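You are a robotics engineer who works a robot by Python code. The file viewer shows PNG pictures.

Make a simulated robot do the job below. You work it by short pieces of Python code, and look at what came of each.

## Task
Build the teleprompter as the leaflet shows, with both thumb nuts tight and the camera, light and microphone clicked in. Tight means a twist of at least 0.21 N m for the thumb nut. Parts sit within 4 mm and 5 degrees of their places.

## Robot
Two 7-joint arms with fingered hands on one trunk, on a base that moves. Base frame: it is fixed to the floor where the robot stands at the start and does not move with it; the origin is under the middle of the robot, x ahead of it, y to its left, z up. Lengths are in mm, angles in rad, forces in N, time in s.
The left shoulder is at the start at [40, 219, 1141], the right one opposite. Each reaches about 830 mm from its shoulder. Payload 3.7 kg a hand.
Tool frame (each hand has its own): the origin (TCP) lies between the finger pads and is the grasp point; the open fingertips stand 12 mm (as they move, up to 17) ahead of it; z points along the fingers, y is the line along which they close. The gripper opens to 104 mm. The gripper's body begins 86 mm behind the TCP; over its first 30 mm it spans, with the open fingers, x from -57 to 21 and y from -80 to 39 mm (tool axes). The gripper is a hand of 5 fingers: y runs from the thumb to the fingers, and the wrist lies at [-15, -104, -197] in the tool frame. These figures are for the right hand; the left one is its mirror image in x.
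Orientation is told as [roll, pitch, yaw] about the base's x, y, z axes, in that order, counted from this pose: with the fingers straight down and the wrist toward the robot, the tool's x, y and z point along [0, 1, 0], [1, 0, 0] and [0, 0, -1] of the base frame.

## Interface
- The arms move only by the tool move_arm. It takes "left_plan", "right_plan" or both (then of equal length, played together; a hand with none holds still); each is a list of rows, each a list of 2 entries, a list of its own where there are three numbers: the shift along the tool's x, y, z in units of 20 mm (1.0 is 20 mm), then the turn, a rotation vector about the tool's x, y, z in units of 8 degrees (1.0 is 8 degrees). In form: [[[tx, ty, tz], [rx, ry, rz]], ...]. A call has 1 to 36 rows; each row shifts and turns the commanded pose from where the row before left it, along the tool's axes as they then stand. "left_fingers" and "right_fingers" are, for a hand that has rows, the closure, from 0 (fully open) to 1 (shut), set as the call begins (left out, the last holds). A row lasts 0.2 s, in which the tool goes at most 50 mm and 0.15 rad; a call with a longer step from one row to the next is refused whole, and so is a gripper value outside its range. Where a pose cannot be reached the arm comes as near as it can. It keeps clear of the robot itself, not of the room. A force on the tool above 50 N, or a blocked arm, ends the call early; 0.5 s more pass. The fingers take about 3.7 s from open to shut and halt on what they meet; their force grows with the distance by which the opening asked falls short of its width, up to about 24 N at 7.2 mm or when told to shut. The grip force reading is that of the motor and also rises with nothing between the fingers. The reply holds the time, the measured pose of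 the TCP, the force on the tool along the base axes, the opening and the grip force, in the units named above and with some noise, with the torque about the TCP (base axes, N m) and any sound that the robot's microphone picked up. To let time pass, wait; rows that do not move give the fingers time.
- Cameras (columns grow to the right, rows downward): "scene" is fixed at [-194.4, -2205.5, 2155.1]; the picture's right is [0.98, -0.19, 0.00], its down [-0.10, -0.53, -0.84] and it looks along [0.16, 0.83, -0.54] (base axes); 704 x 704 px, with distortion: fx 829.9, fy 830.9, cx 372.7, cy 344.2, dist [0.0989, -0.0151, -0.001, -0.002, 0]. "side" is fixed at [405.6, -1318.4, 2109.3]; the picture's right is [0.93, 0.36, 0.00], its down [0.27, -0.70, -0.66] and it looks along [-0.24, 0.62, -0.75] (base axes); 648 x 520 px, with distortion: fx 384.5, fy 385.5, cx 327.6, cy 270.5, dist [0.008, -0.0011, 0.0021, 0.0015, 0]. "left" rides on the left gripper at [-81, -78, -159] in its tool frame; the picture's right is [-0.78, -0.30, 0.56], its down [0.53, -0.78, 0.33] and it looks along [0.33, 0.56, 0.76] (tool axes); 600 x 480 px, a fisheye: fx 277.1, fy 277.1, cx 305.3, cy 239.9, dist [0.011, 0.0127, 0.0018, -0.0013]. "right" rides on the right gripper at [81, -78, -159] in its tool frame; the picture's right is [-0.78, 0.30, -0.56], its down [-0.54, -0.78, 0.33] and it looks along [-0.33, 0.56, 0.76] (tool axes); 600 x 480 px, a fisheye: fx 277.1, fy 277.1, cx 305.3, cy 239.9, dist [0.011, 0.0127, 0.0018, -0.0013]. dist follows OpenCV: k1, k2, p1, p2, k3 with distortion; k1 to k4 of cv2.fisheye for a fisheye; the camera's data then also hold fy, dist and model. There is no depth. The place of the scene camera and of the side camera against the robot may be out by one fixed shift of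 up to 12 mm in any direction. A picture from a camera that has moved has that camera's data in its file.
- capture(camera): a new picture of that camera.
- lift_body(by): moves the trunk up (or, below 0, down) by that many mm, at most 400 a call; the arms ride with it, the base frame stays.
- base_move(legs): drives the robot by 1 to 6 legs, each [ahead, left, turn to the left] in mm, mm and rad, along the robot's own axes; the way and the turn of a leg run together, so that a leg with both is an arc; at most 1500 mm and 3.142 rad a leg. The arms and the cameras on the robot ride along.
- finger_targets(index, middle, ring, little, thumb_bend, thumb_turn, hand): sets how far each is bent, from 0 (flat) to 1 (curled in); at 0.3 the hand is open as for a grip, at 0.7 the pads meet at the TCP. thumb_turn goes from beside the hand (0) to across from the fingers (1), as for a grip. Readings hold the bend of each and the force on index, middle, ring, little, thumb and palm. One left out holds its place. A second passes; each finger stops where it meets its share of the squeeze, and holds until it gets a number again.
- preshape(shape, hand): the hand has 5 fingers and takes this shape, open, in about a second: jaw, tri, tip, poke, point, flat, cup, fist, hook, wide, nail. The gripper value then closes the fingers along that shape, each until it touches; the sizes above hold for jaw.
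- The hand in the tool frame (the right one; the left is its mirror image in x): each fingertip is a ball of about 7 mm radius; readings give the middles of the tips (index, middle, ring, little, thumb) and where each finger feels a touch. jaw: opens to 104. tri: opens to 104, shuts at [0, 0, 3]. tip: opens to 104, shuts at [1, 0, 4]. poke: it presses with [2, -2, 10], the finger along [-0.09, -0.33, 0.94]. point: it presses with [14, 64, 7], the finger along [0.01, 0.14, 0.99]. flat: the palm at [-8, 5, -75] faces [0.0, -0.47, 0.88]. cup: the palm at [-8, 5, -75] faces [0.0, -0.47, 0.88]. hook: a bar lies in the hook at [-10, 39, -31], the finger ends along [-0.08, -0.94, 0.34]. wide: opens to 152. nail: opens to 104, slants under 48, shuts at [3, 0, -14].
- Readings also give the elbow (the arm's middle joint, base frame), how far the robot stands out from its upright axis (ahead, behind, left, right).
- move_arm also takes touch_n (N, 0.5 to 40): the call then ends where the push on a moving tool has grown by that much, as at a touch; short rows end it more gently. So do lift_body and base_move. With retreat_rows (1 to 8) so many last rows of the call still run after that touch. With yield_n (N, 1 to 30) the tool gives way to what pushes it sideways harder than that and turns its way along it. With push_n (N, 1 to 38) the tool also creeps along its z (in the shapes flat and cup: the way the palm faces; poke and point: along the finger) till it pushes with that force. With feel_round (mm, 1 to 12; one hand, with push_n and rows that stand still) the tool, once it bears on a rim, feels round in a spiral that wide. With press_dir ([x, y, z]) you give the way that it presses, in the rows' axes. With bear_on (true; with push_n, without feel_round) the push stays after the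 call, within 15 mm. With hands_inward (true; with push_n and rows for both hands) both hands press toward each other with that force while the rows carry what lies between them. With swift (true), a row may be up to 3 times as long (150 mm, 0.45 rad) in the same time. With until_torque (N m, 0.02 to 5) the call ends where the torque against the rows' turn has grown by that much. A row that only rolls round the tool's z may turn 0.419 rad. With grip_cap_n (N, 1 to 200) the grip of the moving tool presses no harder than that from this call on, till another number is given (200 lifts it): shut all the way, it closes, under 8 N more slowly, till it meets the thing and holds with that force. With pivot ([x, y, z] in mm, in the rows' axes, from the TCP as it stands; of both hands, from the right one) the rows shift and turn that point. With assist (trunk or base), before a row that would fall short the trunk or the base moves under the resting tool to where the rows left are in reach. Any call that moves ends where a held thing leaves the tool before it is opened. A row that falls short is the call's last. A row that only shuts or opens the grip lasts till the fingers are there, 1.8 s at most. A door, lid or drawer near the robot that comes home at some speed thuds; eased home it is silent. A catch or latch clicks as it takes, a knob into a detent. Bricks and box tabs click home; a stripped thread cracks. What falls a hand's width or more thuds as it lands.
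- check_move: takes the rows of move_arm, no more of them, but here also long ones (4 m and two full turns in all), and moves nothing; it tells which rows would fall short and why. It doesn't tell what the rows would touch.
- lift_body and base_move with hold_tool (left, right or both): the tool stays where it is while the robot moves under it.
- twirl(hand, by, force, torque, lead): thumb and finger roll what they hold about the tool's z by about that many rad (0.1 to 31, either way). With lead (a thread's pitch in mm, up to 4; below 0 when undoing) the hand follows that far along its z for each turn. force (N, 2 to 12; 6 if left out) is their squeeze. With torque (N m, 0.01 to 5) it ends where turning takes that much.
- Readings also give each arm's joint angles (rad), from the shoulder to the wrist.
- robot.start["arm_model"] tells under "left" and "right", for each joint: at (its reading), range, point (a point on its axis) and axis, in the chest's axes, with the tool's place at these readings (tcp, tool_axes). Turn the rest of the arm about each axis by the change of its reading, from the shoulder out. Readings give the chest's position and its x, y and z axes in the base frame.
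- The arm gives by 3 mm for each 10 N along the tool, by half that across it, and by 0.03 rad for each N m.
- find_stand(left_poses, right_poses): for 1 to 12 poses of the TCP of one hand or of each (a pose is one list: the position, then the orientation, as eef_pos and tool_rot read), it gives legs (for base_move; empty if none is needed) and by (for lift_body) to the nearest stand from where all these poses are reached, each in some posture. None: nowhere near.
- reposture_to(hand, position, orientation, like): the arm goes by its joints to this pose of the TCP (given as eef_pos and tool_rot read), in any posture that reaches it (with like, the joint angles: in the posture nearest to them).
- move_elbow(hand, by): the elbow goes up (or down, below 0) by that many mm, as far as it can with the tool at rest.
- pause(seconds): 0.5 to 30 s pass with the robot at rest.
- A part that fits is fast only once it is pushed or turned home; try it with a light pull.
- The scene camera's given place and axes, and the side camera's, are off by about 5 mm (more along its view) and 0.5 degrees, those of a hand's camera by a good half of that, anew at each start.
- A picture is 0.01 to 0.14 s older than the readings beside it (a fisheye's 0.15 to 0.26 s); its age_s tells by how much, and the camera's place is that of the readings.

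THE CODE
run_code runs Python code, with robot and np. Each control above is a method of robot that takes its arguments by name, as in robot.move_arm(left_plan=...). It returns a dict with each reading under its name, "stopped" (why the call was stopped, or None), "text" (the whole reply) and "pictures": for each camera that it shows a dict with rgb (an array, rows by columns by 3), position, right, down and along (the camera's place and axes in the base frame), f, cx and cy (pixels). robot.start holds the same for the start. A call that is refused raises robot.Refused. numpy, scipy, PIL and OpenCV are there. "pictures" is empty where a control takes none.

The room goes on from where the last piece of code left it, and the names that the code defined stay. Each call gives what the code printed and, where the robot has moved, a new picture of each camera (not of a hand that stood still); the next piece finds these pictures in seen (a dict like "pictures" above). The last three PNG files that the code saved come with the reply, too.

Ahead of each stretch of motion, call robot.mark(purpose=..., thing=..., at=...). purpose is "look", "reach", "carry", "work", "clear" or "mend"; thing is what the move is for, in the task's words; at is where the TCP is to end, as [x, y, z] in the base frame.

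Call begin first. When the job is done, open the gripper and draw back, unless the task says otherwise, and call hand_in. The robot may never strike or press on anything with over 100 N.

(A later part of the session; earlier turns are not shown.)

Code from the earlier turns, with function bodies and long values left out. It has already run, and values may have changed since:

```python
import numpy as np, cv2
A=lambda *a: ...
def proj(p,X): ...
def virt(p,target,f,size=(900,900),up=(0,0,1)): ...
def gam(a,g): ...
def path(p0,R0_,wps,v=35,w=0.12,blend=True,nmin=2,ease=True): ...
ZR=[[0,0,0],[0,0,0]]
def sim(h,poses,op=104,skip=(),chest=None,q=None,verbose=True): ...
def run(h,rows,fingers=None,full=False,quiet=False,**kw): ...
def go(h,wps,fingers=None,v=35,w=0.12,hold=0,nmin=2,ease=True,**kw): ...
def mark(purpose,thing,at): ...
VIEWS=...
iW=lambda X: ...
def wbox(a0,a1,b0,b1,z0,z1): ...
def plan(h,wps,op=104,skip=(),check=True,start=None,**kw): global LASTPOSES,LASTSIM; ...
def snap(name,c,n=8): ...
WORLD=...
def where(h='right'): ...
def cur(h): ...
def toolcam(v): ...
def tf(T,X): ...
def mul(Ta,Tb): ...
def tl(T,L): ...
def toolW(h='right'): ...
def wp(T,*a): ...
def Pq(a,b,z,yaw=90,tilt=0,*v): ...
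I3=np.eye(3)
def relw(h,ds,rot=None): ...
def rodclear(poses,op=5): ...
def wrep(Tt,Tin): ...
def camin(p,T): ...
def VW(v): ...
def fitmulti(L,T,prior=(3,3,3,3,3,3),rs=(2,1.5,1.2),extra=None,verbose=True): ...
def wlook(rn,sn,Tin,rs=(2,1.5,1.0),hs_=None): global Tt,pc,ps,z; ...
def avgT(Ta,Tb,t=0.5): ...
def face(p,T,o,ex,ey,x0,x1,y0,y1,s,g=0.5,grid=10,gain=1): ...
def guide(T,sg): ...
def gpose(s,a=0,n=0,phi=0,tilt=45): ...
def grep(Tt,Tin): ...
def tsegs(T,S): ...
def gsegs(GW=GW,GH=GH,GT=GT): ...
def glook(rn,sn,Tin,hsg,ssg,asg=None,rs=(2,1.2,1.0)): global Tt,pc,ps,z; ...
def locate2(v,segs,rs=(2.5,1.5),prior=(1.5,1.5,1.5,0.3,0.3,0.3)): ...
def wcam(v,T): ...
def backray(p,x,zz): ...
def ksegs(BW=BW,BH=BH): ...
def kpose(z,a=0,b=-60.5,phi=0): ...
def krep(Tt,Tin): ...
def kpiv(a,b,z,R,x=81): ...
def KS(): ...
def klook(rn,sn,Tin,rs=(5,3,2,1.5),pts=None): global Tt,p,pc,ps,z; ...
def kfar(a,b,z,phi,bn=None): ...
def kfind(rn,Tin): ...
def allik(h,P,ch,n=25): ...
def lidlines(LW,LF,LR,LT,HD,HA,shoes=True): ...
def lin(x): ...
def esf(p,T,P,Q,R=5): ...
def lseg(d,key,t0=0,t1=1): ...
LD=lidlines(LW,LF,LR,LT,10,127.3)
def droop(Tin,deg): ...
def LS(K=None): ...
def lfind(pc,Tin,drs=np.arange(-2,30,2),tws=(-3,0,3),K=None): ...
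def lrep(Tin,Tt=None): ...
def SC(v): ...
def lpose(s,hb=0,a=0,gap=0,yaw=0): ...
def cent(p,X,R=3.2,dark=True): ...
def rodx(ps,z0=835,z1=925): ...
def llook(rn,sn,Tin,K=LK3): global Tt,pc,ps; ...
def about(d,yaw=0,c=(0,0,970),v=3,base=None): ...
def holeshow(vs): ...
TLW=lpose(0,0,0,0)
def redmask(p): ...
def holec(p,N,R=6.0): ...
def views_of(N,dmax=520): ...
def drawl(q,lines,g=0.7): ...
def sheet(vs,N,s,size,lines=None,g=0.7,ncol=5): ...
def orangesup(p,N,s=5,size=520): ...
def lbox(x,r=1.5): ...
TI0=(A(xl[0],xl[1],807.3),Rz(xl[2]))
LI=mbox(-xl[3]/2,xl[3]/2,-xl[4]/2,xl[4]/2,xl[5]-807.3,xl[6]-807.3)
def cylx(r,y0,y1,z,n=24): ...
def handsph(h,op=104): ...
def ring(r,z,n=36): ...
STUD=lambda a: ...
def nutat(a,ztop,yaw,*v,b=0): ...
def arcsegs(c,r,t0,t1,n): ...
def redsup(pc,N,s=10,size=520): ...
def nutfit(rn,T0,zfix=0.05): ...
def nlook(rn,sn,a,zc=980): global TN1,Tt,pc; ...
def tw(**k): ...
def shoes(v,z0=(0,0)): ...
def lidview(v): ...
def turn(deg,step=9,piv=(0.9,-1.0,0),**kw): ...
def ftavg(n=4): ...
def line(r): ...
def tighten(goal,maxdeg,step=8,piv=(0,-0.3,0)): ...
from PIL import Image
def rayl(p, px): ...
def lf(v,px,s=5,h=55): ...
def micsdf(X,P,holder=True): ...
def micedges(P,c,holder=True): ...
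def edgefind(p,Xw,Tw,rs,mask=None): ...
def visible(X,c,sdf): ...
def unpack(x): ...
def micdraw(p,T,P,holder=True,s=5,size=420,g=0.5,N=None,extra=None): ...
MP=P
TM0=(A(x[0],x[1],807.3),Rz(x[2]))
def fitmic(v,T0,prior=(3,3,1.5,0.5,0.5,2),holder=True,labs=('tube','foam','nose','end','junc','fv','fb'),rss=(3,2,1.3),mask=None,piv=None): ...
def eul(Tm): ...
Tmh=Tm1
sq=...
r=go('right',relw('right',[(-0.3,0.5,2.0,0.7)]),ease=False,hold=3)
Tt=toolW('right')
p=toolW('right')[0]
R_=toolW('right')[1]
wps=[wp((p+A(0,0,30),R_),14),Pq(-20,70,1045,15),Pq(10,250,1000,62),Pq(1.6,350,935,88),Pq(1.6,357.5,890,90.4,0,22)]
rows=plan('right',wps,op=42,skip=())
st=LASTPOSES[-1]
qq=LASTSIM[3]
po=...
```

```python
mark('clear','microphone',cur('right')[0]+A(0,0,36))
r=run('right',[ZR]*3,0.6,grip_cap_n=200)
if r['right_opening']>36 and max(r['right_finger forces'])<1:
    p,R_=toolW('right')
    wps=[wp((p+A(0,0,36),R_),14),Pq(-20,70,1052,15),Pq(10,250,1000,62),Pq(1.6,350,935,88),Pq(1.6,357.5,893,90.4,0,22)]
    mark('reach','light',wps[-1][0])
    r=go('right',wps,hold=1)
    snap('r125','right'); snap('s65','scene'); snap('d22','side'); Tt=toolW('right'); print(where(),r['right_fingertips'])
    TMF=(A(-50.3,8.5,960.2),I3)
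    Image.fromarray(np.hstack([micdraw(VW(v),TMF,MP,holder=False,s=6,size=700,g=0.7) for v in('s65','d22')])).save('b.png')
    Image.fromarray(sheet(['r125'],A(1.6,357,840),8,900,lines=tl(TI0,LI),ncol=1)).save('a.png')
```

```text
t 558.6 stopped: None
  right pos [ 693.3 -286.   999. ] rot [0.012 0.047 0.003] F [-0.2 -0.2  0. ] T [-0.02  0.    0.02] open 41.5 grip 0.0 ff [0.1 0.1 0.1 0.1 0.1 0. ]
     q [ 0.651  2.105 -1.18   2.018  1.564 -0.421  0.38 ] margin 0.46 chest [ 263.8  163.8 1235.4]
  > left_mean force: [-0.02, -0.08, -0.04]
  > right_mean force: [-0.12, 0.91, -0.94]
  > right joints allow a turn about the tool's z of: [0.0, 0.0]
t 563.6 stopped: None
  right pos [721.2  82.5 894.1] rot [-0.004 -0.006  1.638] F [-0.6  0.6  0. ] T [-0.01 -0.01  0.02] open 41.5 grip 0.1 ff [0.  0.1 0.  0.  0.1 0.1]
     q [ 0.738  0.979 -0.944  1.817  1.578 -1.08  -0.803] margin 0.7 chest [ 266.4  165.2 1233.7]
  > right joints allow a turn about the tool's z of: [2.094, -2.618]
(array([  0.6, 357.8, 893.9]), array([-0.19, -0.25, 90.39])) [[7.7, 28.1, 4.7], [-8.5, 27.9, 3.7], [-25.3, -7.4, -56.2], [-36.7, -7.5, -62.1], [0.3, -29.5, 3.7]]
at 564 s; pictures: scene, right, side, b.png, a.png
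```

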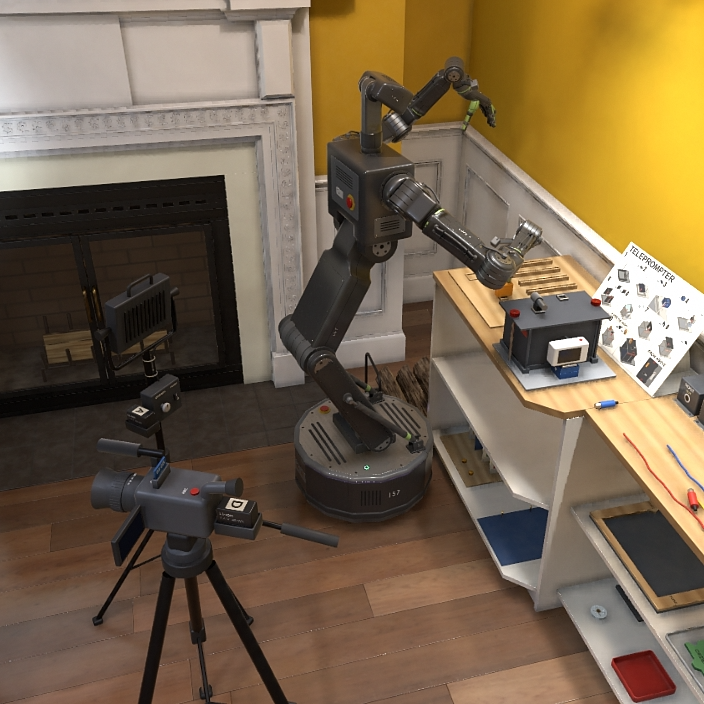

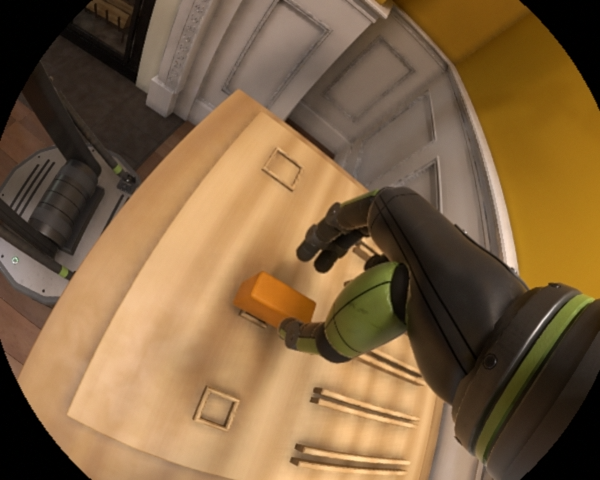

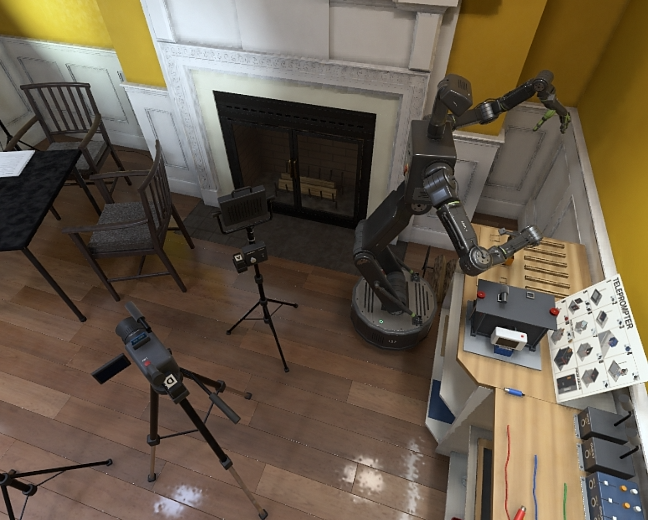

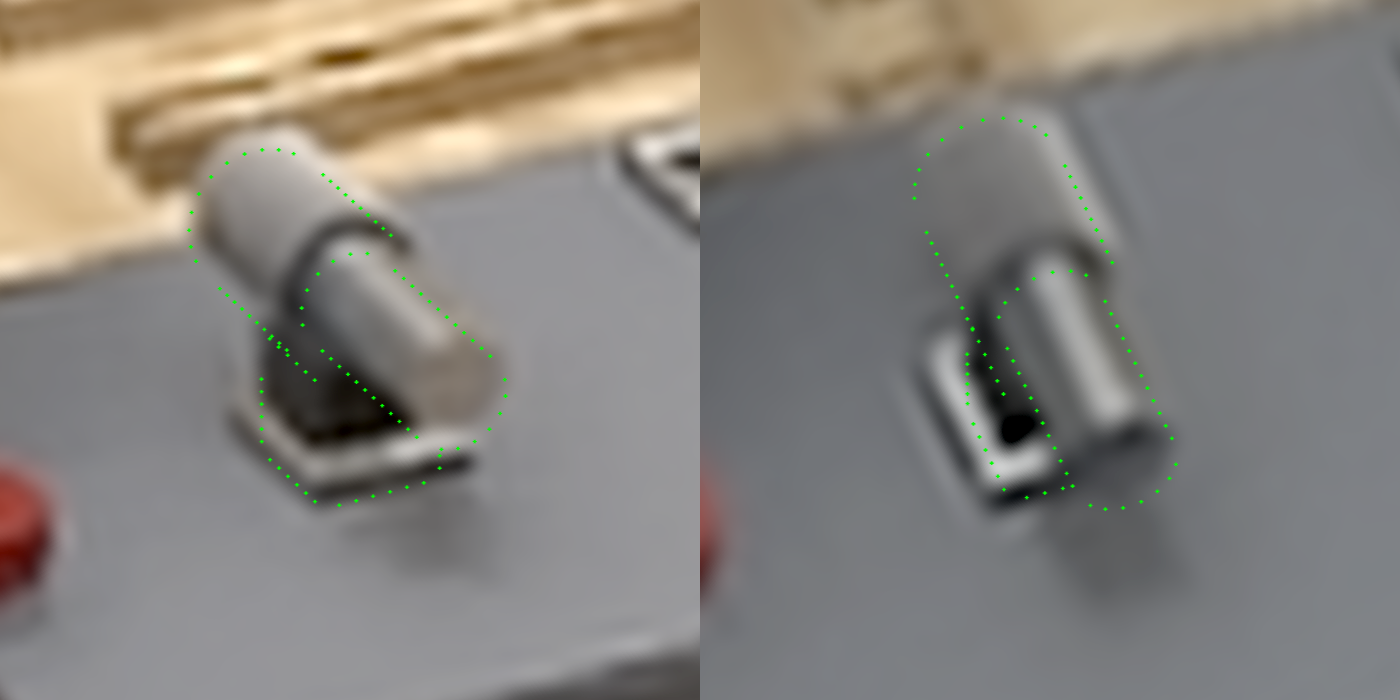

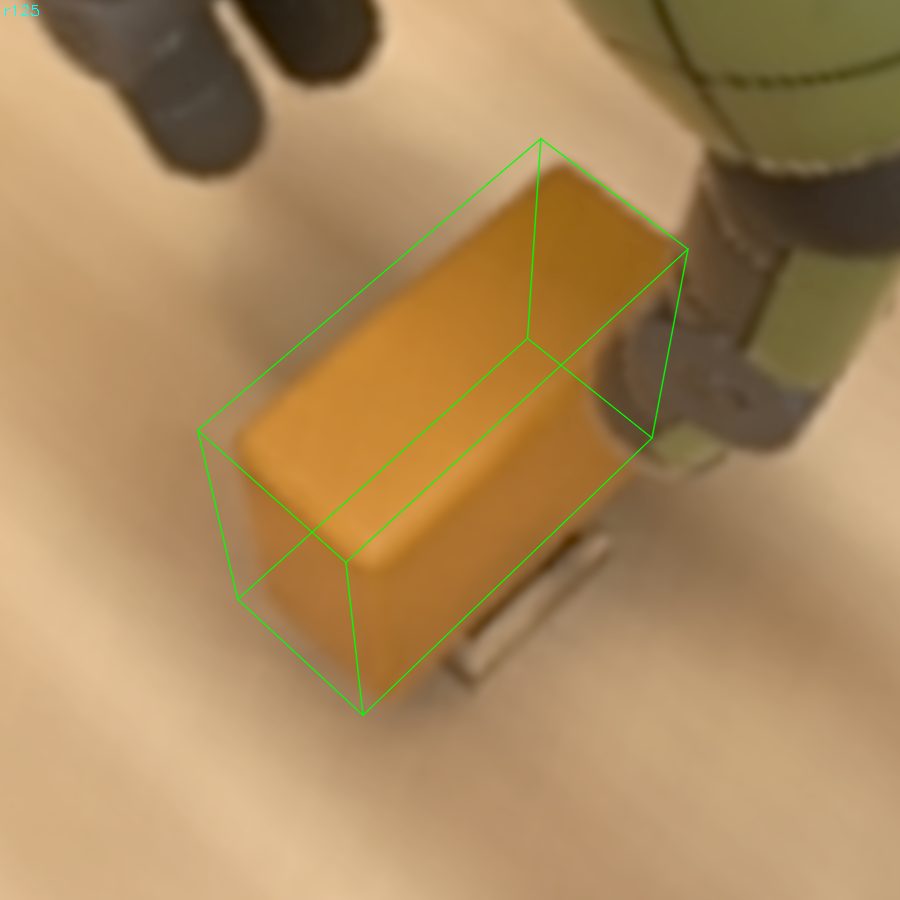

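```python
ims=[]
for v in ['s0','s10','s20','s30','s40']:
    ims.append(micdraw(VW(v),TM0,MP,holder=True,s=5,size=500,g=0.9,extra=[sq(TM0[0]+A(0,0,5),15.6)]))
ims.append(micdraw(VW('s65'),TMF,MP,holder=True,s=5,size=500,g=0.7,extra=[sq(TMF[0]+A(0,0,0),15.6)]))
Image.fromarray(np.vstack([np.hstack(ims[:3]),np.hstack(ims[3:])])).save('a.png')
ims=[]
for v in ['d0','d5','d10','d15','d19']:
    ims.append(micdraw(VW(v),TM0,MP,holder=True,s=5,size=500,g=0.9,extra=[sq(TM0[0]+A(0,0,5),15.6)]))
ims.append(micdraw(VW('d22'),TMF,MP,holder=True,s=5,size=500,g=0.7,extra=[sq(TMF[0]+A(0,0,0),15.6)]))
Image.fromarray(np.vstack([np.hstack(ims[:3]),np.hstack(ims[3:])])).save('b.png')
# which stored hand views see the mic from low angles
for v in VIEWS:
    if v[0] in 'rl' and v[1:].isdigit() and (v[0]=='l' or int(v[1:])<120):
        try:
            p=VW(v); d=p['position']-A(2,257,825); u=proj(p,A(2,257,825)); el=np.degrees(np.arcsin(d[2]/np.linalg.norm(d)))
            if el<47 and np.hypot(u[0]-300,u[1]-240)<290 and 0<u[1]<480: print(v,round(el),round(np.linalg.norm(d)),u.round())
        except Exception as e: pass
```

```text
r11 41 439 [335. 153.]
r12 41 409 [337. 129.]
r15 42 303 [394. 106.]
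r17 47 230 [331. 456.]
r18 23 483 [359. 101.]
r19 21 479 [366.  94.]
r20 21 478 [367.  94.]
r24 32 435 [428. 354.]
r25 28 422 [447. 355.]
r26 28 422 [447. 353.]
r27 31 438 [430. 356.]
r45 45 411 [177. 136.]
r46 45 411 [177. 136.]
r50 46 359 [129. 106.]
r51 45 358 [130. 104.]
r68 45 576 [283. 175.]
r69 44 573 [271. 181.]
r70 41 542 [282. 170.]
r71 46 580 [304. 198.]
r72 45 578 [309. 199.]
r73 46 582 [315. 206.]
r74 46 582 [315. 206.]
r75 45 582 [288. 197.]
r76 45 573 [291. 195.]
r77 43 561 [292. 187.]
r78 37 511 [305. 161.]
r79 34 493 [313. 149.]
r80 34 493 [313. 149.]
r81 45 515 [283. 176.]
r100 41 527 [363. 256.]
r101 38 505 [374. 250.]
r102 38 505 [374. 250.]
r103 42 455 [225. 118.]
r104 42 455 [231. 122.]
r105 42 455 [231. 121.]
r106 38 496 [395. 346.]
r115 39 516 [376. 272.]
r116 39 516 [376. 272.]
r117 41 464 [253. 128.]
at 564 s; pictures: a.png, b.png
```

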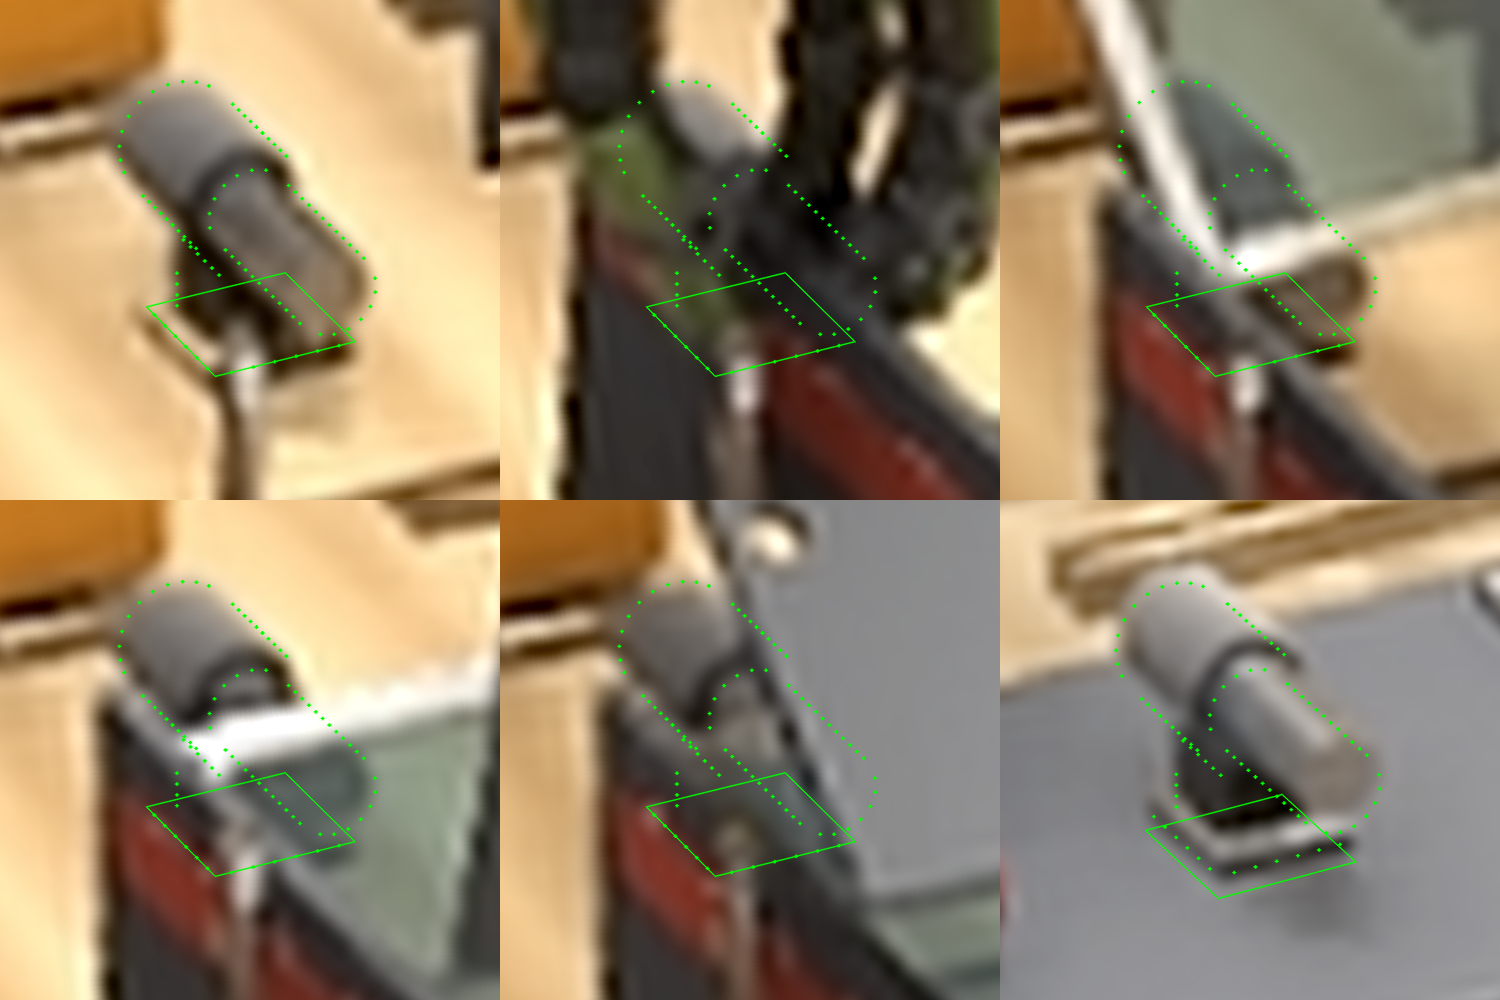

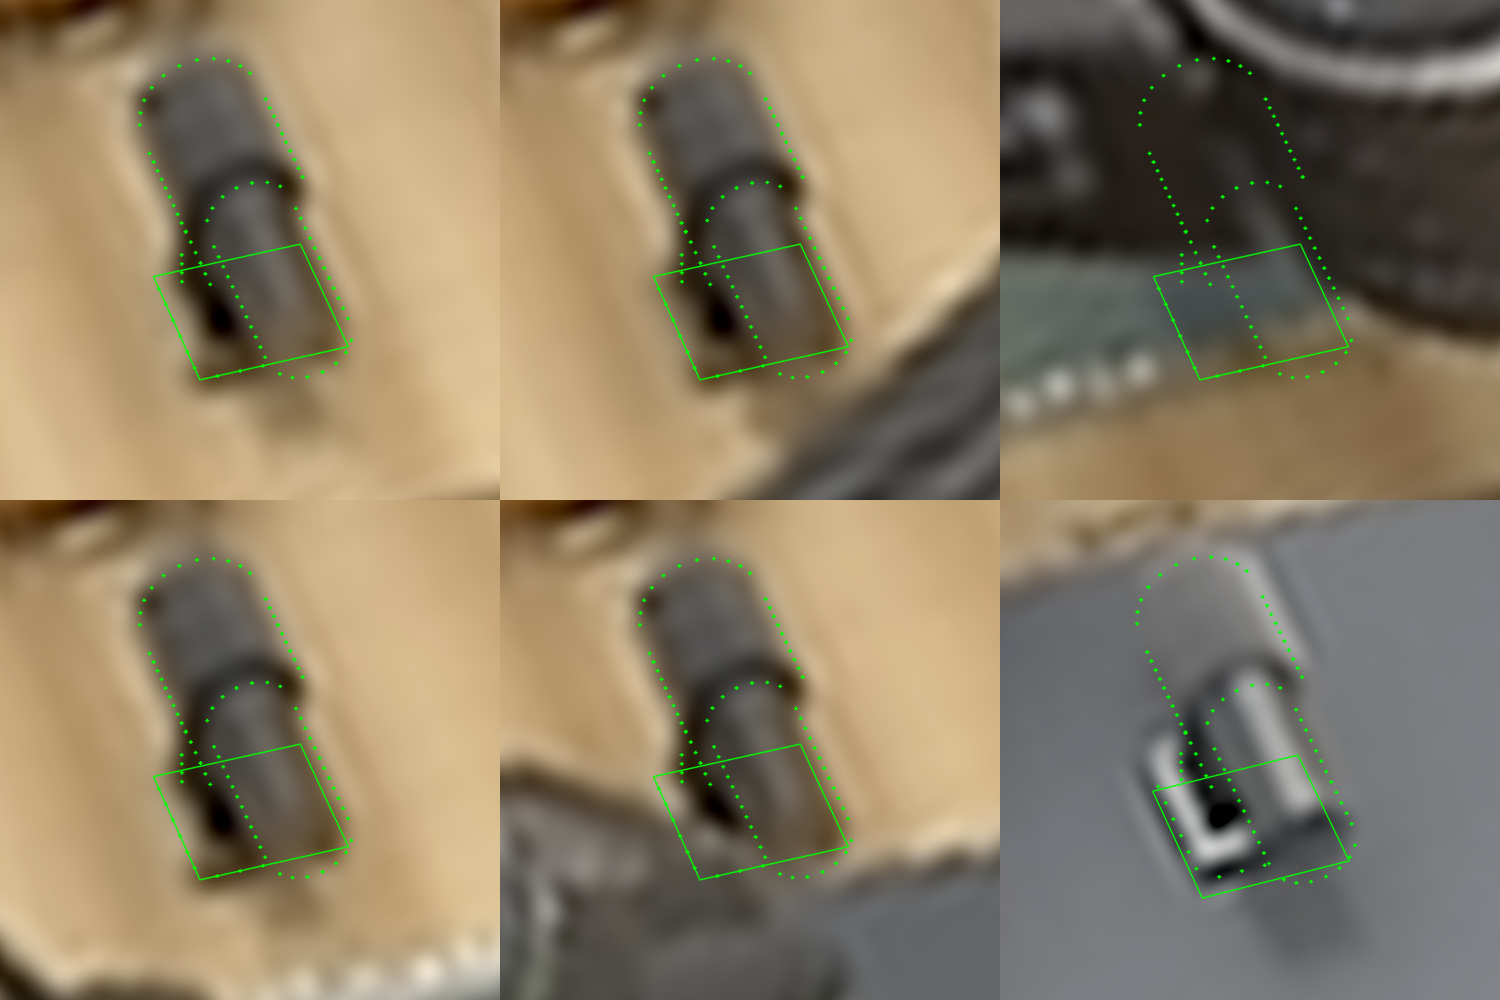

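```python
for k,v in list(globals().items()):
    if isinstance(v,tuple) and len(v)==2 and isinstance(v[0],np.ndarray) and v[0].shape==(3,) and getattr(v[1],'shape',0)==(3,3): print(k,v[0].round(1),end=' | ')
print()
for k,(c,R,h) in WORLD.items():
    try: print(k,(iW(c)-h).round(1),(iW(c)+h).round(1))
    except Exception as e: print(k,e)
print([np.round(A(l).min(0),1).tolist()+np.round(A(l).max(0),1).tolist() for l in tl(TLW,LD)][:8])
ims=[]
for v in ['s34','s36','s38','s47','s62','s65']:
    im=gam(virt(VW(v),A(0,-10,915),5400,(820,560))['rgb'],0.55).copy(); cv2.putText(im,v,(5,20),0,0.6,(0,255,255),1); ims.append(im)
Image.fromarray(np.vstack([np.hstack(ims[:2]),np.hstack(ims[2:4]),np.hstack(ims[4:])])).save('a.png')
```

```text
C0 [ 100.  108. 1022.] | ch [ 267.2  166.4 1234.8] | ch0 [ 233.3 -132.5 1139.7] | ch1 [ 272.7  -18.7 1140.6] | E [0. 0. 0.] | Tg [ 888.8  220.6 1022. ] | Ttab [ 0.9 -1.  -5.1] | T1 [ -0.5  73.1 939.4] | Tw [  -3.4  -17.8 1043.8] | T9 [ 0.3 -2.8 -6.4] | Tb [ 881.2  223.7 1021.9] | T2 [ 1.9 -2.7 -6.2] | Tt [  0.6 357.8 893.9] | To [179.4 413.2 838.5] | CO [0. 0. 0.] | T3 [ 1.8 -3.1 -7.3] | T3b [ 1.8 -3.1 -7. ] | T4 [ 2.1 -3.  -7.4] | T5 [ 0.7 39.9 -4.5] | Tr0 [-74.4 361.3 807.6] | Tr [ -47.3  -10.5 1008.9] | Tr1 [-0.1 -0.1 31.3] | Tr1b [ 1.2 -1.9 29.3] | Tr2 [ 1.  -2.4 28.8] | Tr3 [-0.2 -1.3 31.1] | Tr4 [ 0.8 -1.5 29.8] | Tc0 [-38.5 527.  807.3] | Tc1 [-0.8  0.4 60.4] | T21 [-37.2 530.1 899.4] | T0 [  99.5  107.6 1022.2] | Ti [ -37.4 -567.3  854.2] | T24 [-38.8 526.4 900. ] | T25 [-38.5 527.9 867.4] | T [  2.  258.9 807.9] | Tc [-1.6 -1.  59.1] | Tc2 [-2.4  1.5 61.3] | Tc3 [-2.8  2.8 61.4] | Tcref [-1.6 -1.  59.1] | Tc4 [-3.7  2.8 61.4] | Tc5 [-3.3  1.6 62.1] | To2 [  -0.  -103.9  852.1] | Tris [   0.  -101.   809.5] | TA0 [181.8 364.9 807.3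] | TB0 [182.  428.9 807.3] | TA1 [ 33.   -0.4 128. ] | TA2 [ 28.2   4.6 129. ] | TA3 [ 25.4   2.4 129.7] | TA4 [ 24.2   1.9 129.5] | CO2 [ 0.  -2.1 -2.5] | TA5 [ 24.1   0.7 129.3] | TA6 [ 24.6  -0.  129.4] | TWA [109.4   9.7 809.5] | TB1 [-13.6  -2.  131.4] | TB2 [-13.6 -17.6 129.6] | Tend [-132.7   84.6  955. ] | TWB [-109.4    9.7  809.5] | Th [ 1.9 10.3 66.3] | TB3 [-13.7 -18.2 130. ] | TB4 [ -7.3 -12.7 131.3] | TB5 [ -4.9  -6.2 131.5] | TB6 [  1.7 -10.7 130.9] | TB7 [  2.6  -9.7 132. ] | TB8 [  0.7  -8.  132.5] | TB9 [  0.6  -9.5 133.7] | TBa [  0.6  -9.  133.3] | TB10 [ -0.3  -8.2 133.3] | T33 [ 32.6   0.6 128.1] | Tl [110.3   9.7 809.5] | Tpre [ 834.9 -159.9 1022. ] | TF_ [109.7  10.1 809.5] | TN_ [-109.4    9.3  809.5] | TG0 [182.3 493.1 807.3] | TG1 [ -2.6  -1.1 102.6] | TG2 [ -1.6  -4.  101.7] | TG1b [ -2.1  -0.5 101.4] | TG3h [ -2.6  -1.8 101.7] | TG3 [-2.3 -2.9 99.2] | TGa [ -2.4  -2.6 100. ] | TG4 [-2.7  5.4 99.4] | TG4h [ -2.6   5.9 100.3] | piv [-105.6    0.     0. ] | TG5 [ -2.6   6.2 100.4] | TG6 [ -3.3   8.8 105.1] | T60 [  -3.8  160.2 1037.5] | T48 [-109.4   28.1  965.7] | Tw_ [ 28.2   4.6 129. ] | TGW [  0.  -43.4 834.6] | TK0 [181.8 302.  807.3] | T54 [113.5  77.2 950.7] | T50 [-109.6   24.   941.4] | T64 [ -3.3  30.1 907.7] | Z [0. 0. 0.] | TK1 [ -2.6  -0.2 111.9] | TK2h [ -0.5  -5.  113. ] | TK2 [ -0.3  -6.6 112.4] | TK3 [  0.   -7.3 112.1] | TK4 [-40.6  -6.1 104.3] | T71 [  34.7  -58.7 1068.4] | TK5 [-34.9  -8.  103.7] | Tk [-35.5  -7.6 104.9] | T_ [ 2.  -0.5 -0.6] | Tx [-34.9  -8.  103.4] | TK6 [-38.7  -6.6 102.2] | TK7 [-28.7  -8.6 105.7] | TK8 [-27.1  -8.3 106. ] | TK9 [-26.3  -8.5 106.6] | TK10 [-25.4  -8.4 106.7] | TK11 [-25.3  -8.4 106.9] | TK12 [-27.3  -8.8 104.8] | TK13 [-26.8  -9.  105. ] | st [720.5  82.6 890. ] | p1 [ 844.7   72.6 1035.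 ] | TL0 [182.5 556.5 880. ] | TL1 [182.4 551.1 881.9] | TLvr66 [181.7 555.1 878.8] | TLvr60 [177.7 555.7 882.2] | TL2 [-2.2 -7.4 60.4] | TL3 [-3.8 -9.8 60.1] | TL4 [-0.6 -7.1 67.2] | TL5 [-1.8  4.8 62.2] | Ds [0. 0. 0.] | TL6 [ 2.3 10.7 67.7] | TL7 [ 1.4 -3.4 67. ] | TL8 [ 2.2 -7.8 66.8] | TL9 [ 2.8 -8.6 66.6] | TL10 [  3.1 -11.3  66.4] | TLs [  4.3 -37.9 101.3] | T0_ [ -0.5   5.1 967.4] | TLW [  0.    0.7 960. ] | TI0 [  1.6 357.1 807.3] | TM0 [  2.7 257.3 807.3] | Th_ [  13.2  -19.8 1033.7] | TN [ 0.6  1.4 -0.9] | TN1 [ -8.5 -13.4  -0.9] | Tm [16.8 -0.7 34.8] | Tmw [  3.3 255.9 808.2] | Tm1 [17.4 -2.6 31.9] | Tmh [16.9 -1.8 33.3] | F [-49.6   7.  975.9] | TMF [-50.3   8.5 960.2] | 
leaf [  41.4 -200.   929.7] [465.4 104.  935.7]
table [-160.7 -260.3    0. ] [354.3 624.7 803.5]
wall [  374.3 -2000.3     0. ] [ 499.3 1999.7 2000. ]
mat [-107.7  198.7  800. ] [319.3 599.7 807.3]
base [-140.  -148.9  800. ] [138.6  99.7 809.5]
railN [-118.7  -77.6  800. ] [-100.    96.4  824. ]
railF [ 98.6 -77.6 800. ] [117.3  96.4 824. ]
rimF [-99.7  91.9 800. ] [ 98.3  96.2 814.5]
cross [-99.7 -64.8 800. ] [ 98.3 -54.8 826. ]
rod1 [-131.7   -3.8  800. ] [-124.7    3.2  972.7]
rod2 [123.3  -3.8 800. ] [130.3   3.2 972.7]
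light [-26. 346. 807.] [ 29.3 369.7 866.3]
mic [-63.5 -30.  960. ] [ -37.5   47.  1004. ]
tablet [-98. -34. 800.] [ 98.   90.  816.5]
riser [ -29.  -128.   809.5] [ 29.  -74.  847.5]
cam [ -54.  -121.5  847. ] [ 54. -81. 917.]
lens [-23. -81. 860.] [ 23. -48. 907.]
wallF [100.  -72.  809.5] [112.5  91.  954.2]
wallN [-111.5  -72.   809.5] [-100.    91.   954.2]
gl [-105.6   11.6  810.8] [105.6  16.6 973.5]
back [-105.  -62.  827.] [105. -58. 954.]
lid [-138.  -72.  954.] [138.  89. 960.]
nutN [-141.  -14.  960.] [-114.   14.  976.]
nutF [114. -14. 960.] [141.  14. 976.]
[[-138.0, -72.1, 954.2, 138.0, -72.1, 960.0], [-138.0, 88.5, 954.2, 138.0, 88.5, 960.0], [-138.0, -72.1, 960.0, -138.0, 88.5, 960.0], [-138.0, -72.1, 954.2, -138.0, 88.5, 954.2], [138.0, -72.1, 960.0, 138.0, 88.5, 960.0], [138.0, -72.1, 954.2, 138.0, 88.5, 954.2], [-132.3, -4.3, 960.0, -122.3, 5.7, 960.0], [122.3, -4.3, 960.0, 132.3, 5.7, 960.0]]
at 564 s; pictures: a.png
```

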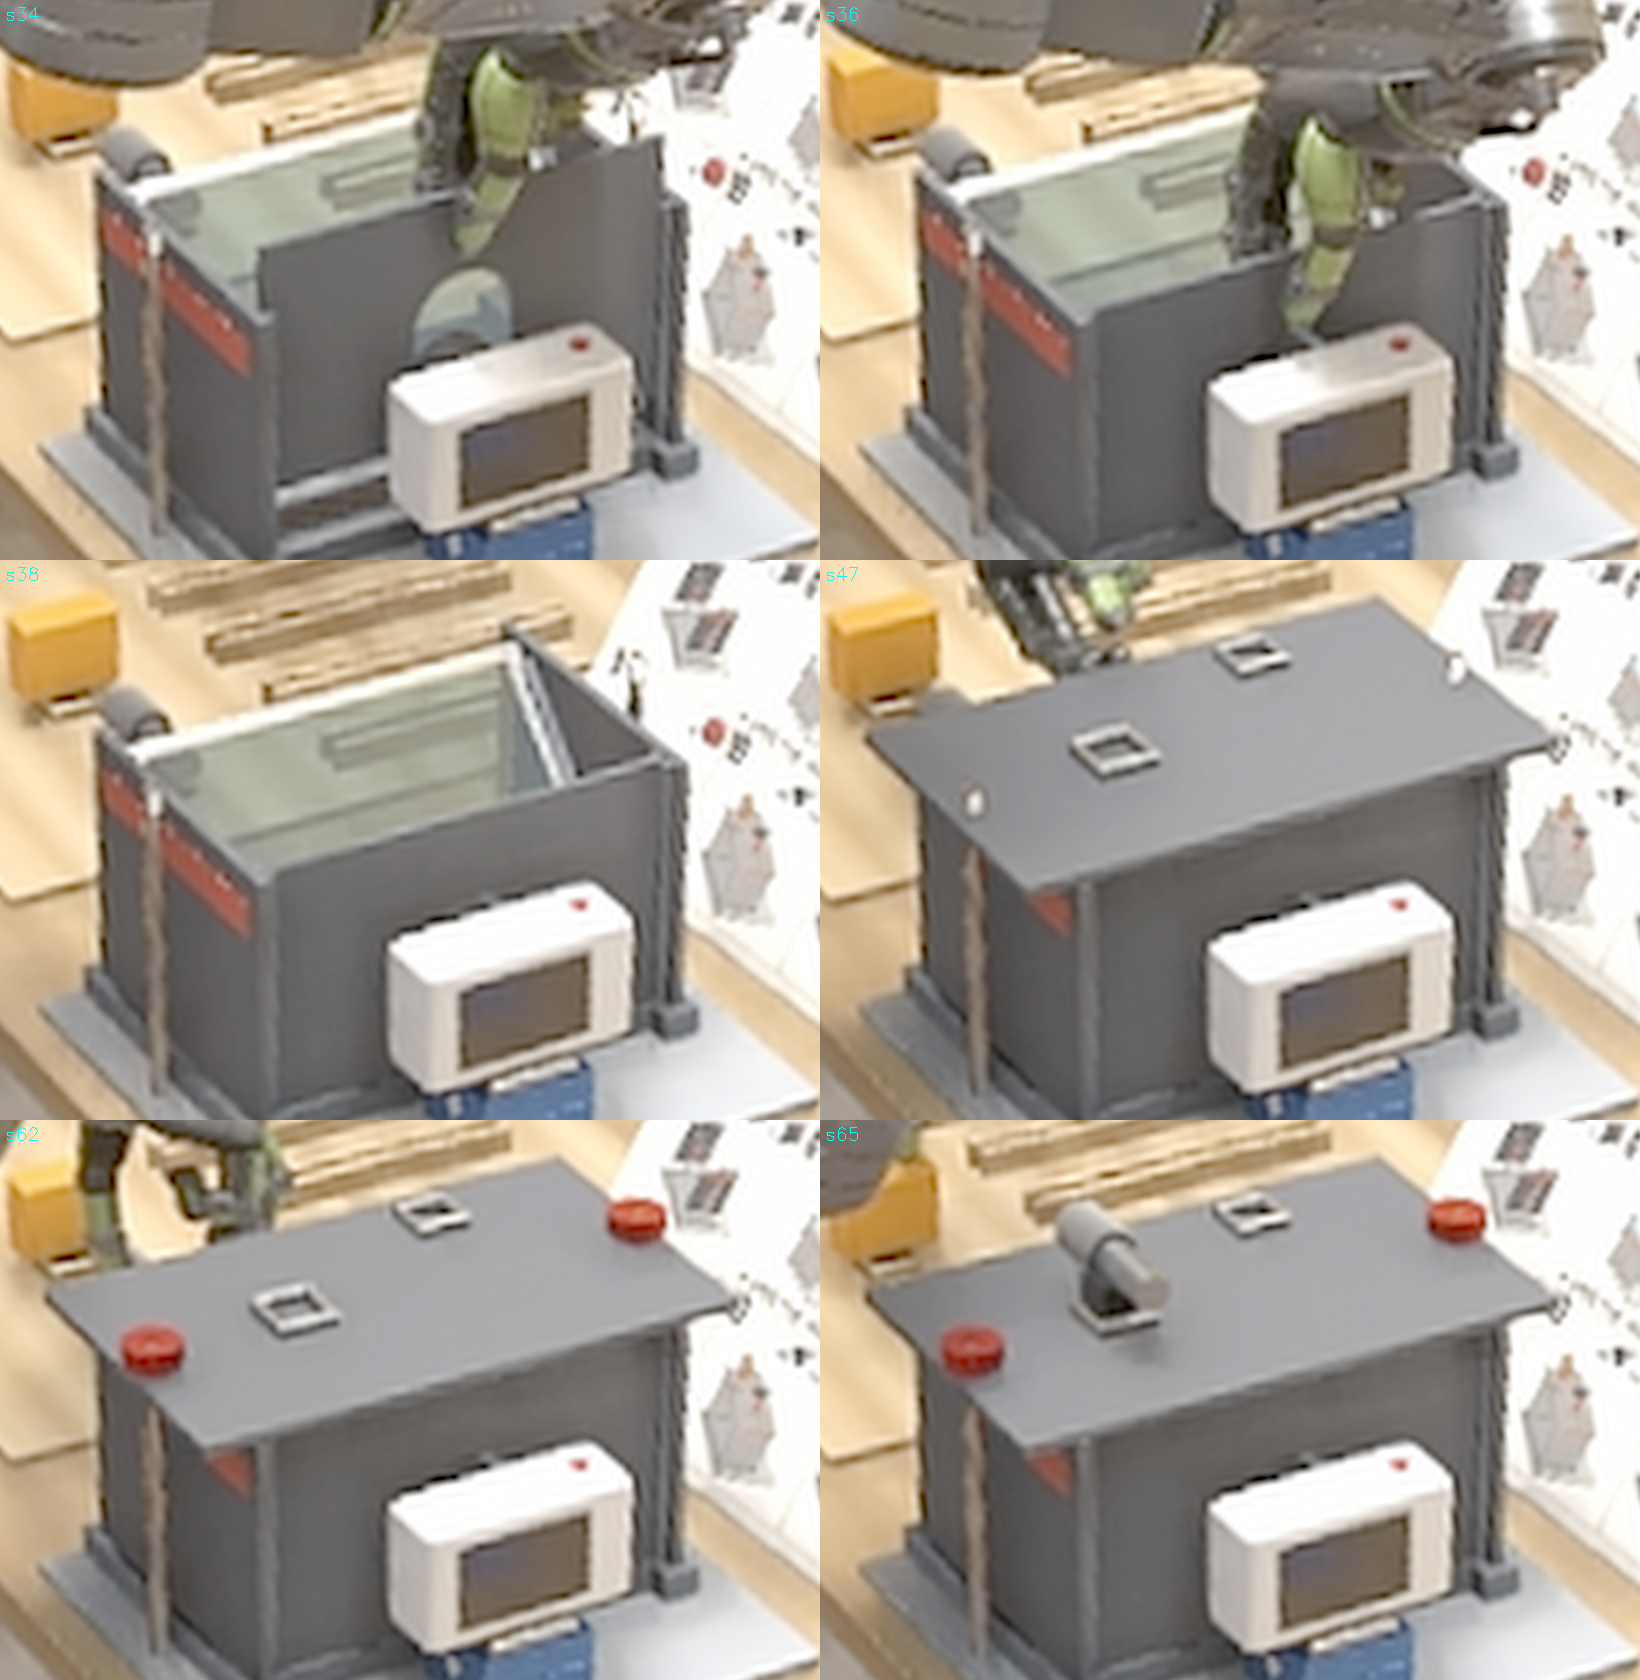

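```python
LL=tl(TLW,LD)[:6]; WLs=[np.array([[a0,-72,954.2],[a1,-72,954.2],[a1,91,954.2],[a0,91,954.2],[a0,-72,954.2]]) for a0,a1 in((-112.4,-106.4),(106.4,112.4))]
rows_=[]
for v,L in (('s38',WLs),('s65',LL),('s65',None)):
    rows_.append(np.hstack([drawl(virt(VW(v),A(*c),2300*6,(420,420)),L,0.55) for c in((-125,-65,950),(125,-65,950),(-125,80,950),(125,80,950))]))
Image.fromarray(np.vstack(rows_)).save('a.png')
rows_=[]
for v in ('r119','r118'):
    q=virt(VW(v),A(110,60,930),2000,(800,700)); rows_.append(np.hstack([drawl(q,None,0.45),drawl(q,LL+WLs,0.45)]))
Image.fromarray(np.vstack(rows_)).save('b.png')
```

```text
at 564 s; pictures: a.png, b.png
```

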